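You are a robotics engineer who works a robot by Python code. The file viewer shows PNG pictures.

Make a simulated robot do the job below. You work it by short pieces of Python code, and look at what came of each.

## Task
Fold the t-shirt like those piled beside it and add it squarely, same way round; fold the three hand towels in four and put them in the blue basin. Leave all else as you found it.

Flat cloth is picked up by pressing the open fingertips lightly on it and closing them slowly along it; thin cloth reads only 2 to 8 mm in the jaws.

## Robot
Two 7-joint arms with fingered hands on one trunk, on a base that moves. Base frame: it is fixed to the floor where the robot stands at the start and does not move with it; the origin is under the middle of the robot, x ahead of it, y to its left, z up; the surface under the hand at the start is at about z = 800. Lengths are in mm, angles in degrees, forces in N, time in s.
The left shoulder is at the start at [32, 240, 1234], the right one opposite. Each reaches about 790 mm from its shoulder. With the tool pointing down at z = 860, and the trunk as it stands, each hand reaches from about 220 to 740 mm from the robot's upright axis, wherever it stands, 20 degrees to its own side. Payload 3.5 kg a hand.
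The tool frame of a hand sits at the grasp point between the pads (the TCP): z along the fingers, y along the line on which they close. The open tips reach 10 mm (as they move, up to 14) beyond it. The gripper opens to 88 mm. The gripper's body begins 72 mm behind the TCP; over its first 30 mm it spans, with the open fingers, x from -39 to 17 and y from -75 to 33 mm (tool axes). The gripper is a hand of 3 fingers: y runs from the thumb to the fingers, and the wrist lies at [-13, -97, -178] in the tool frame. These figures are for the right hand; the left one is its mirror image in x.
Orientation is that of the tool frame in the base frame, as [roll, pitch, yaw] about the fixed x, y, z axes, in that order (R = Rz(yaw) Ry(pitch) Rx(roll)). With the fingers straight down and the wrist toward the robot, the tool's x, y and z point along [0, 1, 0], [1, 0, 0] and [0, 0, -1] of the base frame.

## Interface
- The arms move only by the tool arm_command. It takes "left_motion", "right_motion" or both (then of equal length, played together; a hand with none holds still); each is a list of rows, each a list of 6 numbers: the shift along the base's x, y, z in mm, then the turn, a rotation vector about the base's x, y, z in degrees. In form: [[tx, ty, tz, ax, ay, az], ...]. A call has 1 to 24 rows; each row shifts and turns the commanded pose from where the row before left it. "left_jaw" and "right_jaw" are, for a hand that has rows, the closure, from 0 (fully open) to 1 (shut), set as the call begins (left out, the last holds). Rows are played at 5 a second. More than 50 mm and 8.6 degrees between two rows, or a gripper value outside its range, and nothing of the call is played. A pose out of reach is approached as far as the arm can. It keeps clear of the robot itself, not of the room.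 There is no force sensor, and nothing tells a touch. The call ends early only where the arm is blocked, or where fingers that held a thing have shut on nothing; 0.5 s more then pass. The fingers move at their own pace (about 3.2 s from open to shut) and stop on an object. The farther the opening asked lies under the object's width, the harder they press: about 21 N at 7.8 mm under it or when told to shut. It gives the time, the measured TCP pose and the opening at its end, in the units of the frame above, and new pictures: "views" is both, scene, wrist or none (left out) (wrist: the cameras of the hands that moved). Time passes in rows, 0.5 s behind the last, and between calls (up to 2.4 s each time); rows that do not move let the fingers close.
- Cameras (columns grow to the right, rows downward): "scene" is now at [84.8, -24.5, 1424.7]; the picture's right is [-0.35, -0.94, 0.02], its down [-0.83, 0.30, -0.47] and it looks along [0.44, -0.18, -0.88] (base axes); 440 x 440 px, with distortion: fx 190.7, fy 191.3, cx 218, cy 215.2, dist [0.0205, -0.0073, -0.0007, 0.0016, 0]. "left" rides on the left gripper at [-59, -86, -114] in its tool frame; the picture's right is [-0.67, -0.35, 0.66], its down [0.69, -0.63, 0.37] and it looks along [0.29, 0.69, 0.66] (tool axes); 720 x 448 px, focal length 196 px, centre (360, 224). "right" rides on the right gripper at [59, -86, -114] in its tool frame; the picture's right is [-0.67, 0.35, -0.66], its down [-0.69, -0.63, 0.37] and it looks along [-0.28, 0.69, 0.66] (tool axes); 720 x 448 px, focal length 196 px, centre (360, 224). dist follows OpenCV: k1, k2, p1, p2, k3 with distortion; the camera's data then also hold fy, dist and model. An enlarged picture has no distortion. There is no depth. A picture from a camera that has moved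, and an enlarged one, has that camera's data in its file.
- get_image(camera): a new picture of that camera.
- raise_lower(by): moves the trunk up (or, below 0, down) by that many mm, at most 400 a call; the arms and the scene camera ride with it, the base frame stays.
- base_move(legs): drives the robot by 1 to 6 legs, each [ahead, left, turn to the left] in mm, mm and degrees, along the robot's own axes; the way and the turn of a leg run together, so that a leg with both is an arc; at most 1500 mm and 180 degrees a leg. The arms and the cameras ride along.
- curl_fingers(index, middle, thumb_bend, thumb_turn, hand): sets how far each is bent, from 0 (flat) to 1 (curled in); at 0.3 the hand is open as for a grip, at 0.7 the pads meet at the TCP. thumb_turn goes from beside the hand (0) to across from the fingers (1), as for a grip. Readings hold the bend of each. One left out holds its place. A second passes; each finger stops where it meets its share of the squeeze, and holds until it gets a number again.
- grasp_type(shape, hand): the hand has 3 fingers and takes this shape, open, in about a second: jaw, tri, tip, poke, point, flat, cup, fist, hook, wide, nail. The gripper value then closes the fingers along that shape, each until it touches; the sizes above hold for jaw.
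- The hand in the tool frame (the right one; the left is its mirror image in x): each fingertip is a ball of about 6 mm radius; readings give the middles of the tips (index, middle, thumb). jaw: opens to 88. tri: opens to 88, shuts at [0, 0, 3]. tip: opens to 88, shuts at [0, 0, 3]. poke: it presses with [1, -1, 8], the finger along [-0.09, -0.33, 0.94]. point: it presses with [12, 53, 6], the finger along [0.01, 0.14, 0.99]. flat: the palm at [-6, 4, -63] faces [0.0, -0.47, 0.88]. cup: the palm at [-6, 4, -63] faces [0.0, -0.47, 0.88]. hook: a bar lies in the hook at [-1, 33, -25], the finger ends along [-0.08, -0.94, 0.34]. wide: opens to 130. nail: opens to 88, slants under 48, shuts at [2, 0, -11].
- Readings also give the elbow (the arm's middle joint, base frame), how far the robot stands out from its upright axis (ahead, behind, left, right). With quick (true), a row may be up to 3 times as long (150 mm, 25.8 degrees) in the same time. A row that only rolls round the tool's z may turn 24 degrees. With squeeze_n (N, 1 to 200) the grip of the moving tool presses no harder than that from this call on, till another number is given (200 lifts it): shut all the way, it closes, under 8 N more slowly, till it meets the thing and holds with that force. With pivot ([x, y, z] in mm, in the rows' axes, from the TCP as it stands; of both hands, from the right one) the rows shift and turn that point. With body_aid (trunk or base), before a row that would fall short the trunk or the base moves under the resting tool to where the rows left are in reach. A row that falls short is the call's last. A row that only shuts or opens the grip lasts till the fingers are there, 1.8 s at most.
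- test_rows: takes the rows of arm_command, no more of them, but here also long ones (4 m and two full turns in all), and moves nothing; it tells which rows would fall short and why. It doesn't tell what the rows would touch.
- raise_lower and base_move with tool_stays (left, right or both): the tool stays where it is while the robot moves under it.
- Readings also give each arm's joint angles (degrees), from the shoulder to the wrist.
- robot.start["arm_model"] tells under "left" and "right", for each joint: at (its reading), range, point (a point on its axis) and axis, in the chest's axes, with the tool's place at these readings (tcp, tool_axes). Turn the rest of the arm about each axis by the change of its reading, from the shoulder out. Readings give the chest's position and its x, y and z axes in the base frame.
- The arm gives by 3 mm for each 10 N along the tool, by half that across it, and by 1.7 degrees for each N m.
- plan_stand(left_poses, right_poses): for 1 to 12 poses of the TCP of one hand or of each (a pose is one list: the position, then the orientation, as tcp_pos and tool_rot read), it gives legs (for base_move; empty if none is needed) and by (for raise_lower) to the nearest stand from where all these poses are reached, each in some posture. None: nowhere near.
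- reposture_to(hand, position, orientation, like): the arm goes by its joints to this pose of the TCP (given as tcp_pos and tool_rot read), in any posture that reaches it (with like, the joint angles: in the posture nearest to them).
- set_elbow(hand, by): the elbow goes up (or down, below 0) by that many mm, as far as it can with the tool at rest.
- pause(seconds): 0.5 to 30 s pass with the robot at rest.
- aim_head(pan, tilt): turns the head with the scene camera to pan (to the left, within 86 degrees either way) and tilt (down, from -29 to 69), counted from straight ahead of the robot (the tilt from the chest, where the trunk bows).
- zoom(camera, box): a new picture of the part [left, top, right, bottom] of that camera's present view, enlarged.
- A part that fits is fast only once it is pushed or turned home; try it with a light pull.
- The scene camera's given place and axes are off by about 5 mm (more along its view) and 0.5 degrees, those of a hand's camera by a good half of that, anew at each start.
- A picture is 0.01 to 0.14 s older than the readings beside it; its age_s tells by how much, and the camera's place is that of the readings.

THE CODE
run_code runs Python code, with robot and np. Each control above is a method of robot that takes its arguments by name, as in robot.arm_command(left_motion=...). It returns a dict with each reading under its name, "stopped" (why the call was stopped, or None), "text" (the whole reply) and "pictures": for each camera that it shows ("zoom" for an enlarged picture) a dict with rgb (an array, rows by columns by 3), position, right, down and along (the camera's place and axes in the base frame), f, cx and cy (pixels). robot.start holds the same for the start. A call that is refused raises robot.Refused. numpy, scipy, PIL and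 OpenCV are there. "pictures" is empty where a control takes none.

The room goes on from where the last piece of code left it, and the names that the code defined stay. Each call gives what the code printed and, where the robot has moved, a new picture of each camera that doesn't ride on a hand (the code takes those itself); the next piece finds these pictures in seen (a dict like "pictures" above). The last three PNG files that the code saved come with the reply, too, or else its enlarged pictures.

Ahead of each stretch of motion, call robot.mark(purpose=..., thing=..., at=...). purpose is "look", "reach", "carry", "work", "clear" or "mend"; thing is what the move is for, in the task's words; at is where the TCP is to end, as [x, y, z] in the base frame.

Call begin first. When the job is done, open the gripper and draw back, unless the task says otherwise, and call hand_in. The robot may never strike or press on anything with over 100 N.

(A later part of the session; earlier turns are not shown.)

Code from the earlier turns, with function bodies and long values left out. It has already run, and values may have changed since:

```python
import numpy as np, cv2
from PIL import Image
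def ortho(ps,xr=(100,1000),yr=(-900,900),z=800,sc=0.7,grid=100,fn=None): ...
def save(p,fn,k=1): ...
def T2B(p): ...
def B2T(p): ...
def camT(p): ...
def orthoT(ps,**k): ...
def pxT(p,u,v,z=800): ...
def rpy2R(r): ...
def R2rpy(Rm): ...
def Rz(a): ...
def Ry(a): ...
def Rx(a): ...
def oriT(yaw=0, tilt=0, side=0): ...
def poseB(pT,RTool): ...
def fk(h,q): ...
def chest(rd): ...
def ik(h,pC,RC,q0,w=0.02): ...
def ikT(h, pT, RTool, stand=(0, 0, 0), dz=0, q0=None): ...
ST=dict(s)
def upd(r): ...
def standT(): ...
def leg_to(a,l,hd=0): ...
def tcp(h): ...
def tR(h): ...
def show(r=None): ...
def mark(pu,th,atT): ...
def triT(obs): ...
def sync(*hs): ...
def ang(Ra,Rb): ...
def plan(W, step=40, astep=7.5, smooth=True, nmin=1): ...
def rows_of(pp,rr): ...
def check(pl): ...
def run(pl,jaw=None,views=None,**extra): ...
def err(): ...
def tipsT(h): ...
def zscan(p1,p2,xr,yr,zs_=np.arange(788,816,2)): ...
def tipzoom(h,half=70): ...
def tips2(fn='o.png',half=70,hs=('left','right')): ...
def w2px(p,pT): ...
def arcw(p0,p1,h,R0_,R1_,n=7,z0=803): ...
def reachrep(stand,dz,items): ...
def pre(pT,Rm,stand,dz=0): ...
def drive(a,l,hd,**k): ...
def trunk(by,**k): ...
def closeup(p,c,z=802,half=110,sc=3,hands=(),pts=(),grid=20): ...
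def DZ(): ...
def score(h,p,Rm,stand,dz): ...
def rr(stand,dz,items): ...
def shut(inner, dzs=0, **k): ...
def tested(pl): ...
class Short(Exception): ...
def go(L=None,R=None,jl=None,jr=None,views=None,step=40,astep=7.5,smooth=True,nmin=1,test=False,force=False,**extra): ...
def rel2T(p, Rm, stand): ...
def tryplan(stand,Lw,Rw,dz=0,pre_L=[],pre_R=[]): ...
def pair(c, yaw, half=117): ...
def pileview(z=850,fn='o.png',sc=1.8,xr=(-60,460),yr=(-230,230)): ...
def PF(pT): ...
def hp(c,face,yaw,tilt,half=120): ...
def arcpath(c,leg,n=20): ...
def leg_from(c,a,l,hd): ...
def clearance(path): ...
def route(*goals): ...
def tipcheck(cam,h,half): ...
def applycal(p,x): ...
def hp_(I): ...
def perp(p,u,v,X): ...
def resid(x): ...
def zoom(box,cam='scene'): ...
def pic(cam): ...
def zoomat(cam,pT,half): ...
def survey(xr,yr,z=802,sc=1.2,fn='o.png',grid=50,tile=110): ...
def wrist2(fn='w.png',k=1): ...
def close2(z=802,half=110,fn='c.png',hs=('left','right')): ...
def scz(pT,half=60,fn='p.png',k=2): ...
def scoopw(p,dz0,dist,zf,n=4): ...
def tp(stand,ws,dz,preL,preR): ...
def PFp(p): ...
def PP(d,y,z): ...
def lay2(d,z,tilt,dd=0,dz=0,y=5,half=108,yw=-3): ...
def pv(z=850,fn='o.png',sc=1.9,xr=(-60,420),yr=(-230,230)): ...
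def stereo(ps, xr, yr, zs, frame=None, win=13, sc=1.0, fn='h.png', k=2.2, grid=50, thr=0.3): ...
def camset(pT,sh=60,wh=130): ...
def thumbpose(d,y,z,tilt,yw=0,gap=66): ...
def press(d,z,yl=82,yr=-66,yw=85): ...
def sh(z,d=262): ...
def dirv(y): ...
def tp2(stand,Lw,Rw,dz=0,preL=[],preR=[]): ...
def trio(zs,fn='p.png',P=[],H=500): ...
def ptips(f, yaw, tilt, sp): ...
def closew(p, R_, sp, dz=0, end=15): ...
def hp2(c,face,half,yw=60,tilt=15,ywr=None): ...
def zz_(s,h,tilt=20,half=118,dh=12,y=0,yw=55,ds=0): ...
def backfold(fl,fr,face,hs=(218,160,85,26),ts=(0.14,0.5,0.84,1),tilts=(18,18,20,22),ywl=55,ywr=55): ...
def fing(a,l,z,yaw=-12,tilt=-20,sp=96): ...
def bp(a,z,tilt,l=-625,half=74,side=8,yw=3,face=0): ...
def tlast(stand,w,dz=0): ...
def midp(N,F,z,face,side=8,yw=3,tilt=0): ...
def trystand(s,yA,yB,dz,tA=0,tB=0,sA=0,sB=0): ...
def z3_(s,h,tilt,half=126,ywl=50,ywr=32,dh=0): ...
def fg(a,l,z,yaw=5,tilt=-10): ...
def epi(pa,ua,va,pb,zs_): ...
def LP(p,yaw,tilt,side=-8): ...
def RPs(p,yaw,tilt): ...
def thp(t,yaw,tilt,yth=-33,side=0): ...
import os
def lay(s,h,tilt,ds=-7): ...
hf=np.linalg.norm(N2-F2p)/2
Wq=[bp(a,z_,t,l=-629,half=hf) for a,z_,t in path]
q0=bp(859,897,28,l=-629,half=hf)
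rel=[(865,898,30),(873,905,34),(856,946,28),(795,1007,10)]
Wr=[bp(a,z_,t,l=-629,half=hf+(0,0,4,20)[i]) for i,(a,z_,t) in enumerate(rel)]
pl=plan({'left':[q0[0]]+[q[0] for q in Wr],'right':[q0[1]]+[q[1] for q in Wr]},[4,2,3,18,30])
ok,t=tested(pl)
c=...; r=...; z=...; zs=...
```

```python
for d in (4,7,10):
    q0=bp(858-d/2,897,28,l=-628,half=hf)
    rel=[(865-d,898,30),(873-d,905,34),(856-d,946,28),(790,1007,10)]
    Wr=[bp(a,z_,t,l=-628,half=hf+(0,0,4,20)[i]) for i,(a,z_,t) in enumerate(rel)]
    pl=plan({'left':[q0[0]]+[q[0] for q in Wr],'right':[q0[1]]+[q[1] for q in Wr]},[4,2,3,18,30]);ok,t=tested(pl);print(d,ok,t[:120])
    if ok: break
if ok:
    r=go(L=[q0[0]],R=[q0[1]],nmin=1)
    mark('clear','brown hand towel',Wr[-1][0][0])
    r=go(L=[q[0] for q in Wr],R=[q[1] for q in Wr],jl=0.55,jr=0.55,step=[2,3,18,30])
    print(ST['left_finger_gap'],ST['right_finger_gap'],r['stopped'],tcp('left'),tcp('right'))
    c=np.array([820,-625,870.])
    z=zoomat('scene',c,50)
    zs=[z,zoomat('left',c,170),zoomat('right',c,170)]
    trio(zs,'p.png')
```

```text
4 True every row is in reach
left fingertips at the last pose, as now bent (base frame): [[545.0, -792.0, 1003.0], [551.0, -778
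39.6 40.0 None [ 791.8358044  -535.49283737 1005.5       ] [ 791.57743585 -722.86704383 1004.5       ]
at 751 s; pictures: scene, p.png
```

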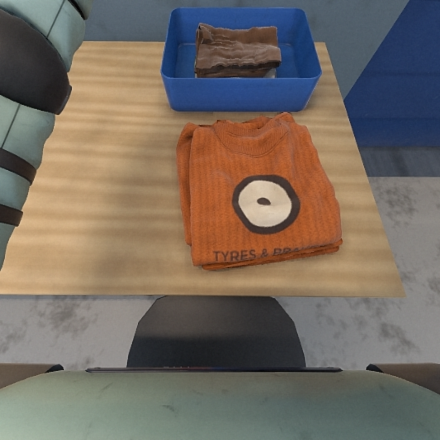

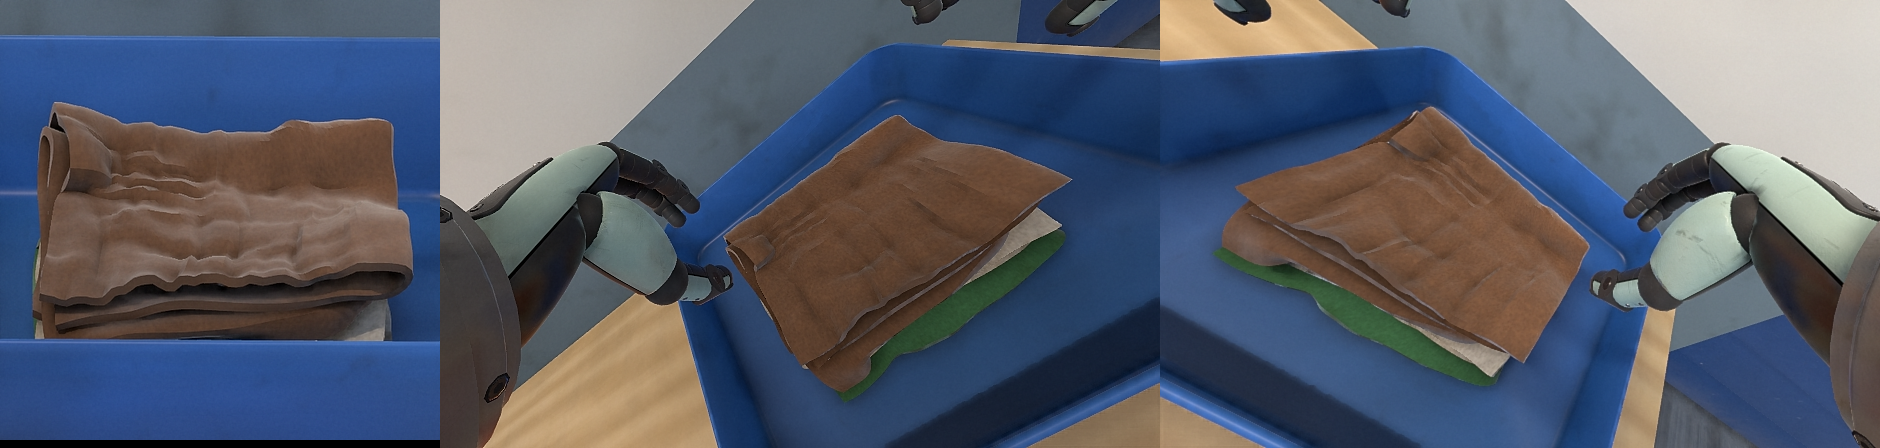

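```python
zl,zr=zs[1],zs[2]
print('far right',triT([(zl,899-440,116),(zr,1588-1160,246),(z,391,121)]))
print('near right top',triT([(zl,1072-440,179),(zr,1524-1160,362)]))
print('far left',triT([(zl,727-440,238),(zr,1425-1160,107),(z,55,103)]))
print('near left top',triT([(zl,808-440,368),(zr,1237-1160,187),(z,42,298)]))
Z,C=stereo([[pic('left'),zl],[pic('right'),zr]],(700,950),(-790,-460),np.arange(800,930,3),win=13,sc=1.2,k=2.4,grid=25,fn='h.png')
orthoT([pic('left'),zl],xr=(680,960),yr=(-800,-450),z=875,sc=2,grid=50,fn='a.png')
orthoT([pic('right'),zr],xr=(680,960),yr=(-800,-450),z=875,sc=2,grid=50,fn='b.png')
Image.fromarray(np.hstack([np.array(Image.open(f).convert('RGB')) for f in('a.png','b.png')])).save('c.png')
os.remove('a.png');os.remove('b.png')
```

```text
far right (array([ 861.1, -725.2,  897.1]), [array([-0.9, -1.8]), array([-1.4,  0.7]), array([0.2, 1. ])])
near right top (array([ 756.4, -734.7,  872.5]), [array([-2.4, -1.1]), array([-1. ,  1.6])])
far left (array([ 871.3, -526.5,  900.1]), [array([-1.2, -0.1]), array([-0.6,  0.4]), array([1.7, 0.7])])
near left top (array([ 752.2, -520.8,  865.5]), [array([-4.1, -2.8]), array([-5.4,  3.9]), array([ 1.4, -0.6])])
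at 751 s; pictures: h.png, c.png
```

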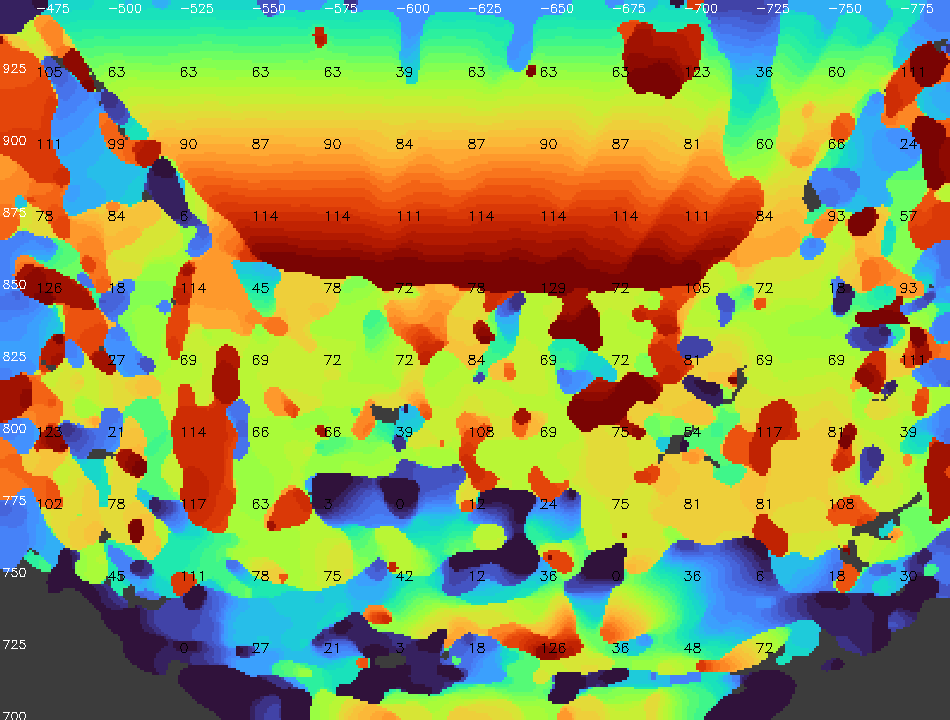

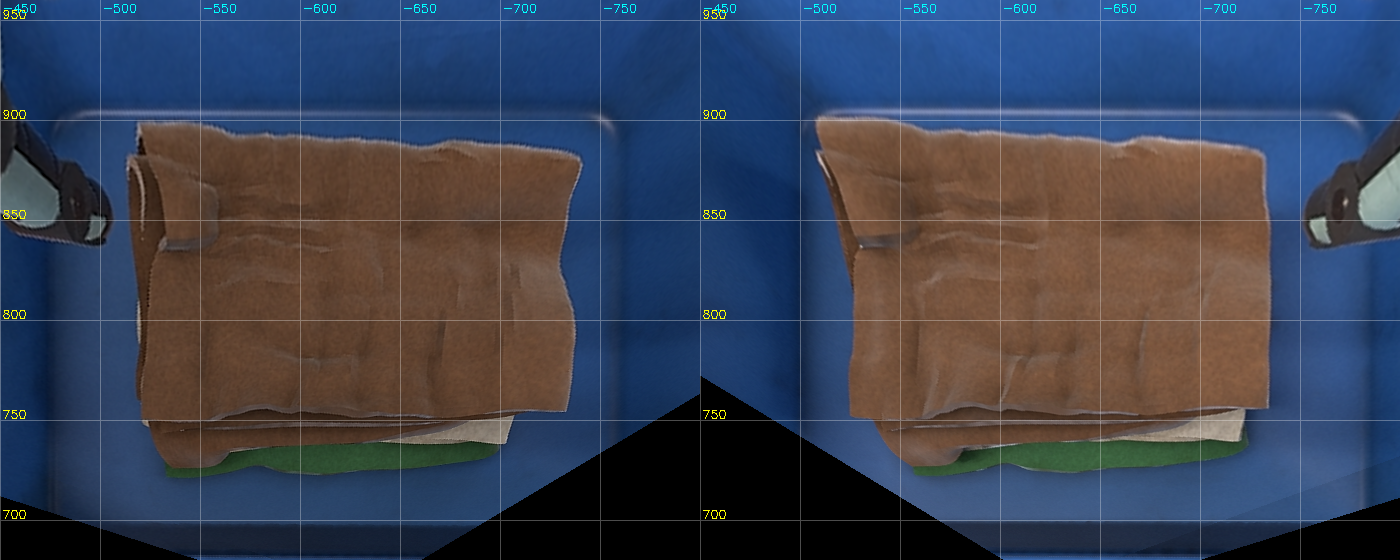

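```python
def pat(a,z_,t,dl=0):
    return (np.array([a+4,-553,z_]),oriT(-13,t,-8)),(np.array([a-2,-695,z_]),oriT(9,t,8))
for aend,t in [(876,33),(872,33),(868,33),(864,33)]:
    Wp=[pat(835,955,24),pat(aend-20,915,t-2),pat(aend-6,890,t),pat(aend,876,t+1),pat(aend-4,905,t),pat(815,975,18)]
    pl=plan({'left':[q[0] for q in Wp],'right':[q[1] for q in Wp]},[14,12,10,7,14,28]);ok,t_=tested(pl);print(aend,t,len(pl['left'][0]),ok,t_[:140])
    if ok: break
```

```text
876 33 21 False left hand would fall short: row 11, 12, 13, 14 (row 11: the arm is stretched; short by 9.0 mm and 1.0 degrees; another posture of the arm re
872 33 21 False left hand would fall short: row 12, 13, 14 (row 12: the arm is stretched; short by 8.0 mm and 1.0 degrees; another posture of the arm reache
868 33 20 False left hand would fall short: row 12, 13 (row 12: the arm is stretched; short by 4.0 mm and 0.0 degrees; another posture of the arm reaches th
864 33 20 True every row is in reach
left fingertips at the last pose, as now bent (base frame): [[584.0, -831.0, 979.0], [592.0, -820.0, 977.0], [543.0, -
at 751 s; pictures: scene
```

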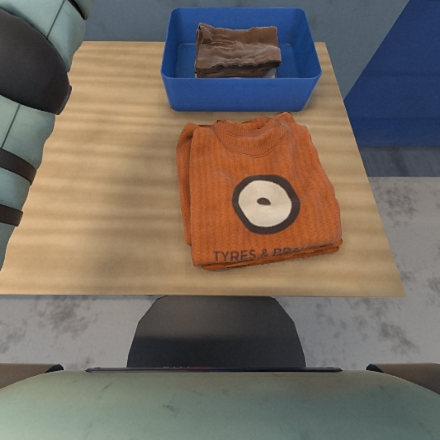

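```python
def pat(a,z_,t):
    return (np.array([a+4,-553,z_]),oriT(-13,t,-8)),(np.array([a+1,-695,z_]),oriT(9,t,8))
aend,t=864,33
Wp=[pat(830,955,24),pat(aend-20,915,t-2),pat(aend-6,890,t),pat(aend,874,t+1),pat(aend-4,905,t),pat(800,990,14)]
mark('work','brown hand towel',Wp[3][0][0])
r=go(L=[q[0] for q in Wp],R=[q[1] for q in Wp],jl=0.88,jr=0.88,step=[16,12,9,6,14,28])
print(r['stopped'],tcp('left'),tcp('right'))
c=np.array([820,-625,870.])
z=zoomat('scene',c,50)
zs=[z,zoomat('left',c,170),zoomat('right',c,170)]
trio(zs,'p.png')
```

```text
Traceback (most recent call last):
  File "code286", line 6, in <module>
    r=go(L=[q[0] for q in Wp],R=[q[1] for q in Wp],jl=0.88,jr=0.88,step=[16,12,9,6,14,28])
  File "code43", line 18, in go
    if not ok and not force: raise Short(t)
                             ^^^^^^^^^^^^^^
Short: left hand would fall short: row 13 (row 13: the arm is stretched; short by 4.0 mm and 0.0 degrees; another posture of the arm reaches the last pose; with body_aid the robot looks for a place from which the rows are in reach)
left fingertips at the last pose, as now bent (base frame): [[570.0, -826.0, 992.0], [578.0, -815.0, 990.0], [529.0, -794.0, 979.0]]
right fingertips at the last pose, as now bent (base frame): [[523.0, -940.0, 990.0], [520.0, -954.0, 989.0], [472.0, -932.0, 978.0]]
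at 751 s; pictures: scene
```

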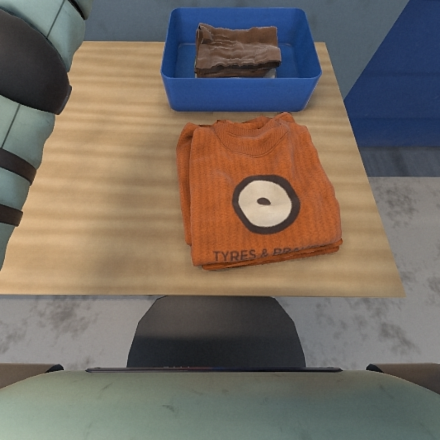

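```python
def pat(a,z_,t):
    return (np.array([a+1,-551,z_]),oriT(-14,t,-8)),(np.array([a+1,-695,z_]),oriT(9,t,8))
Wp=[pat(830,955,24),pat(aend-20,915,t-2),pat(aend-6,890,t),pat(aend,874,t+1),pat(aend-5,905,t),pat(800,990,14)]
mark('work','brown hand towel',Wp[3][0][0])
r=go(L=[q[0] for q in Wp],R=[q[1] for q in Wp],jl=0.88,jr=0.88,step=[16,12,9,6,14,28])
print(r['stopped'],tcp('left'),tcp('right'))
c=np.array([820,-625,870.])
z=zoomat('scene',c,50)
zs=[z,zoomat('left',c,170),zoomat('right',c,170)]
trio(zs,'p.png')
```

```text
None [ 803.77172974 -551.88593611  987.8       ] [ 802.76484322 -695.57433571  987.        ]
at 755 s; pictures: scene, p.png
```

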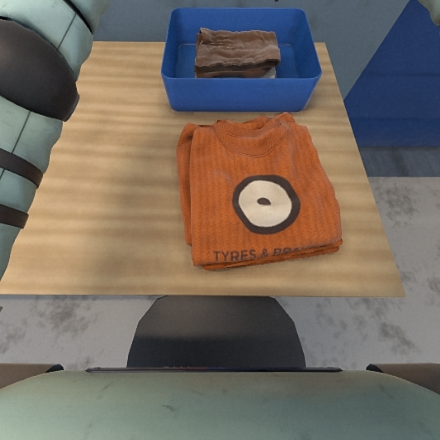

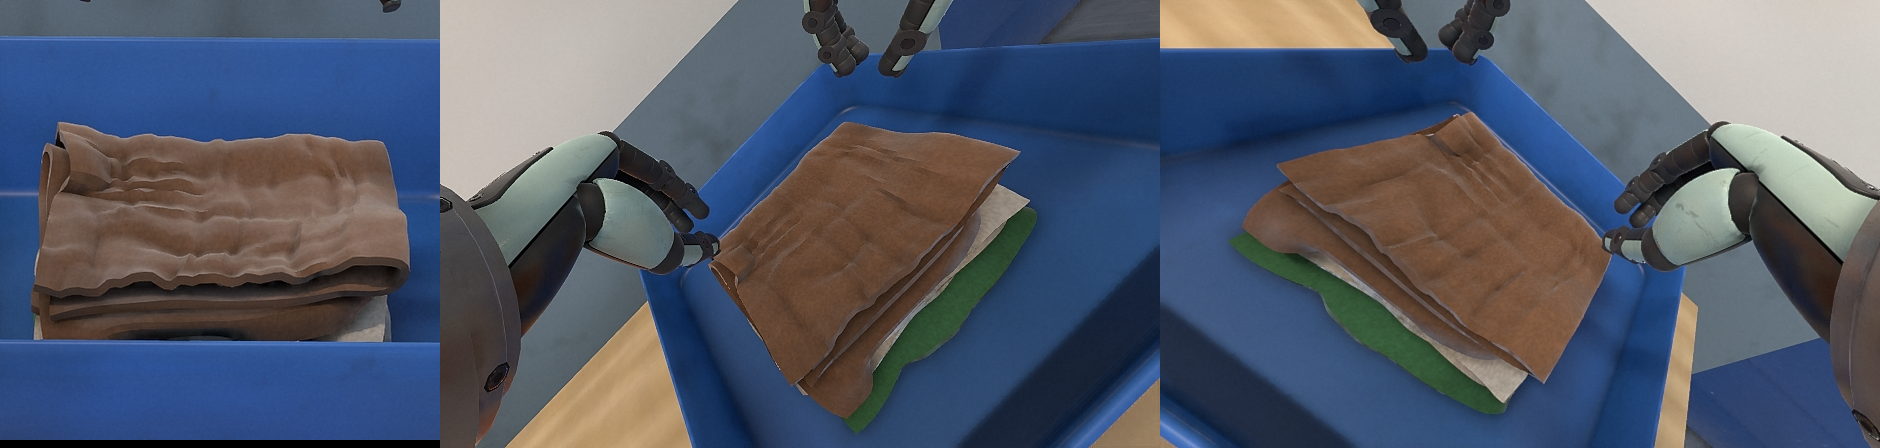

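```python
zl,zr=zs[1],zs[2]
print('far right',triT([(zl,843-440,122),(z,385,141)]))
print('near right top',triT([(zl,1020-440,151),(zr,1545-1160,383)]))
print('far left',triT([(zr,1470-1160,113),(z,59,123)]))
print('near left top',triT([(zl,797-440,383),(zr,1279-1160,164),(z,36,289)]))
orthoT([pic('left'),zl],xr=(680,960),yr=(-800,-450),z=872,sc=2,grid=50,fn='a.png')
orthoT([pic('right'),zr],xr=(680,960),yr=(-800,-450),z=872,sc=2,grid=50,fn='b.png')
Image.fromarray(np.hstack([np.array(Image.open(f).convert('RGB')) for f in('a.png','b.png')])).save('c.png')
os.remove('a.png');os.remove('b.png')
survey((220,680),(-880,-420),z=850,sc=1.8);
```

```text
far right (array([ 884.9, -728.8,  876.8]), [array([ 0.1, -0.6]), array([-0.9,  1. ])])
near right top (array([ 758.5, -732.5,  875.8]), [array([-1.7, -0.6]), array([-0.9,  1.3])])
far left (array([ 889.9, -525.5,  882.7]), [array([-0. , -0.3]), array([0.3, 0.5])])
near left top (array([ 761.6, -516.9,  865.5]), [array([-4.5,  0.4]), array([-2.3,  4. ]), array([ 2.1, -1.4])])
at 755 s; pictures: c.png, o.png
```

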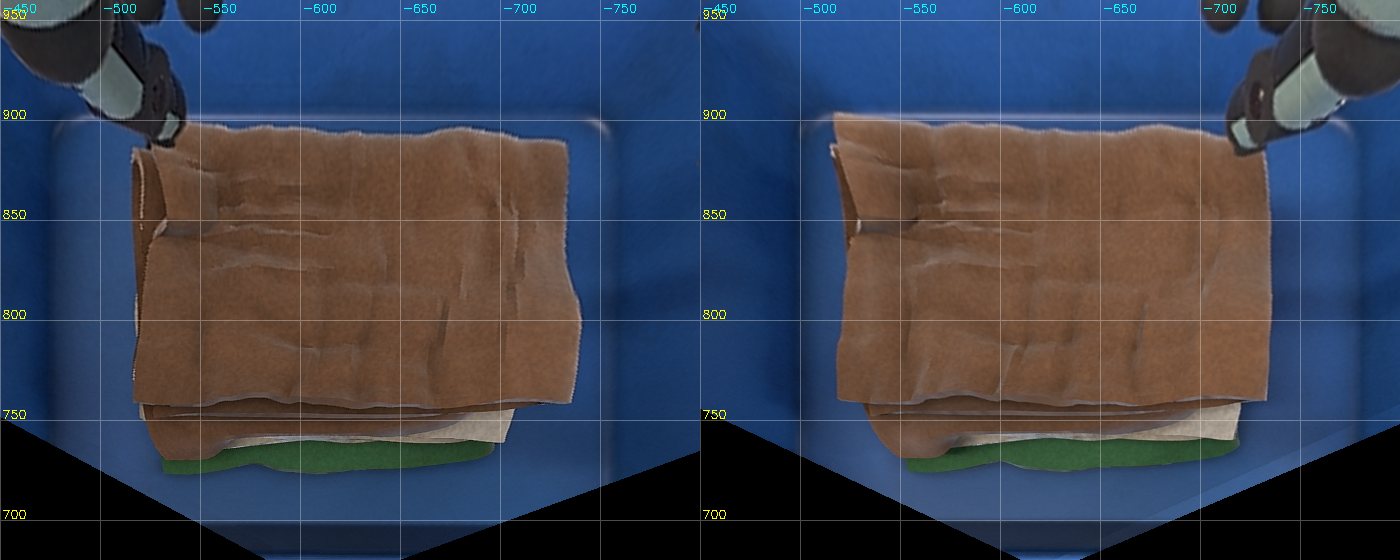

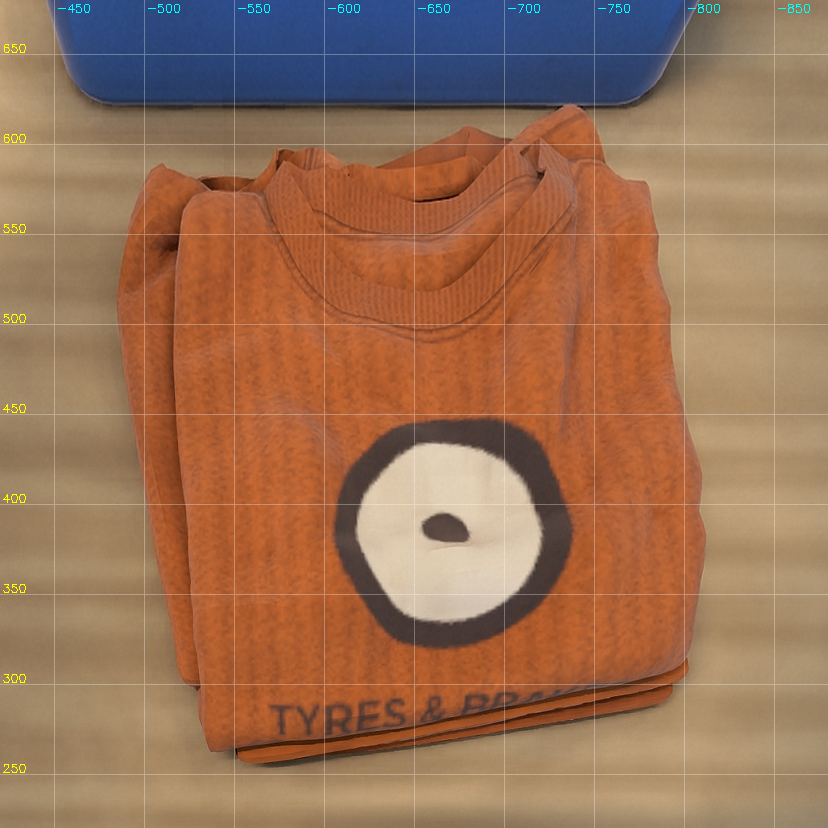

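```python
W1=bp(690,1015,8,l=-605,half=130);W2=bp(590,1030,2,l=-585,half=215,side=4)
mark('clear','hand towels in the blue basin',W2[0][0])
pl=plan({'left':[W1[0],W2[0]],'right':[W1[1],W2[1]]},30);ok,t_=tested(pl);print(ok,t_[:200])
if ok:
    r=go(L=[W1[0],W2[0]],R=[W1[1],W2[1]],jl=0,jr=0,step=24)
    r=trunk(205)
    print(r['stopped'],DZ(),tcp('left'),tcp('right'),ST['left_finger_gap'],ST['right_finger_gap'])
    z=zoomat('scene',[620,-630,860],110);save(z,'s.png',2)
```

```text
True every row is in reach
left fingertips at the last pose, as now bent (base frame): [[426.0, -569.0, 1025.0], [431.0, -557.0, 1025.0], [407.0, -555.0, 1025.0]]
right fingertips at the last pose, as now 
None 2.900000000000091 [ 592.79575743 -371.04114324 1231.        ] [ 592.01832746 -800.69995626 1231.4       ] 85.5 82.9
at 761 s; pictures: scene, s.png
```

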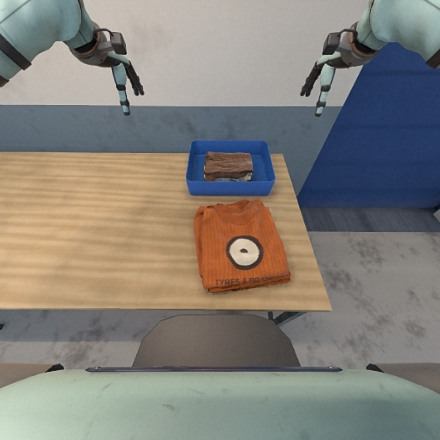

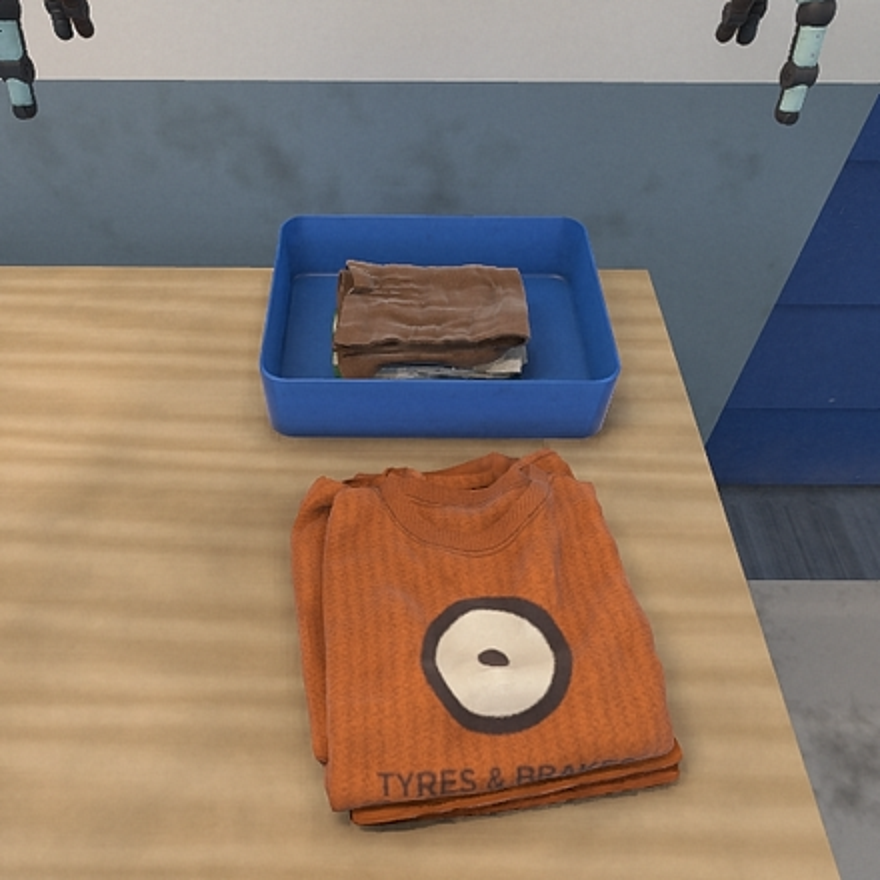

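Request:
hand_in()

```text
Handed in.
```

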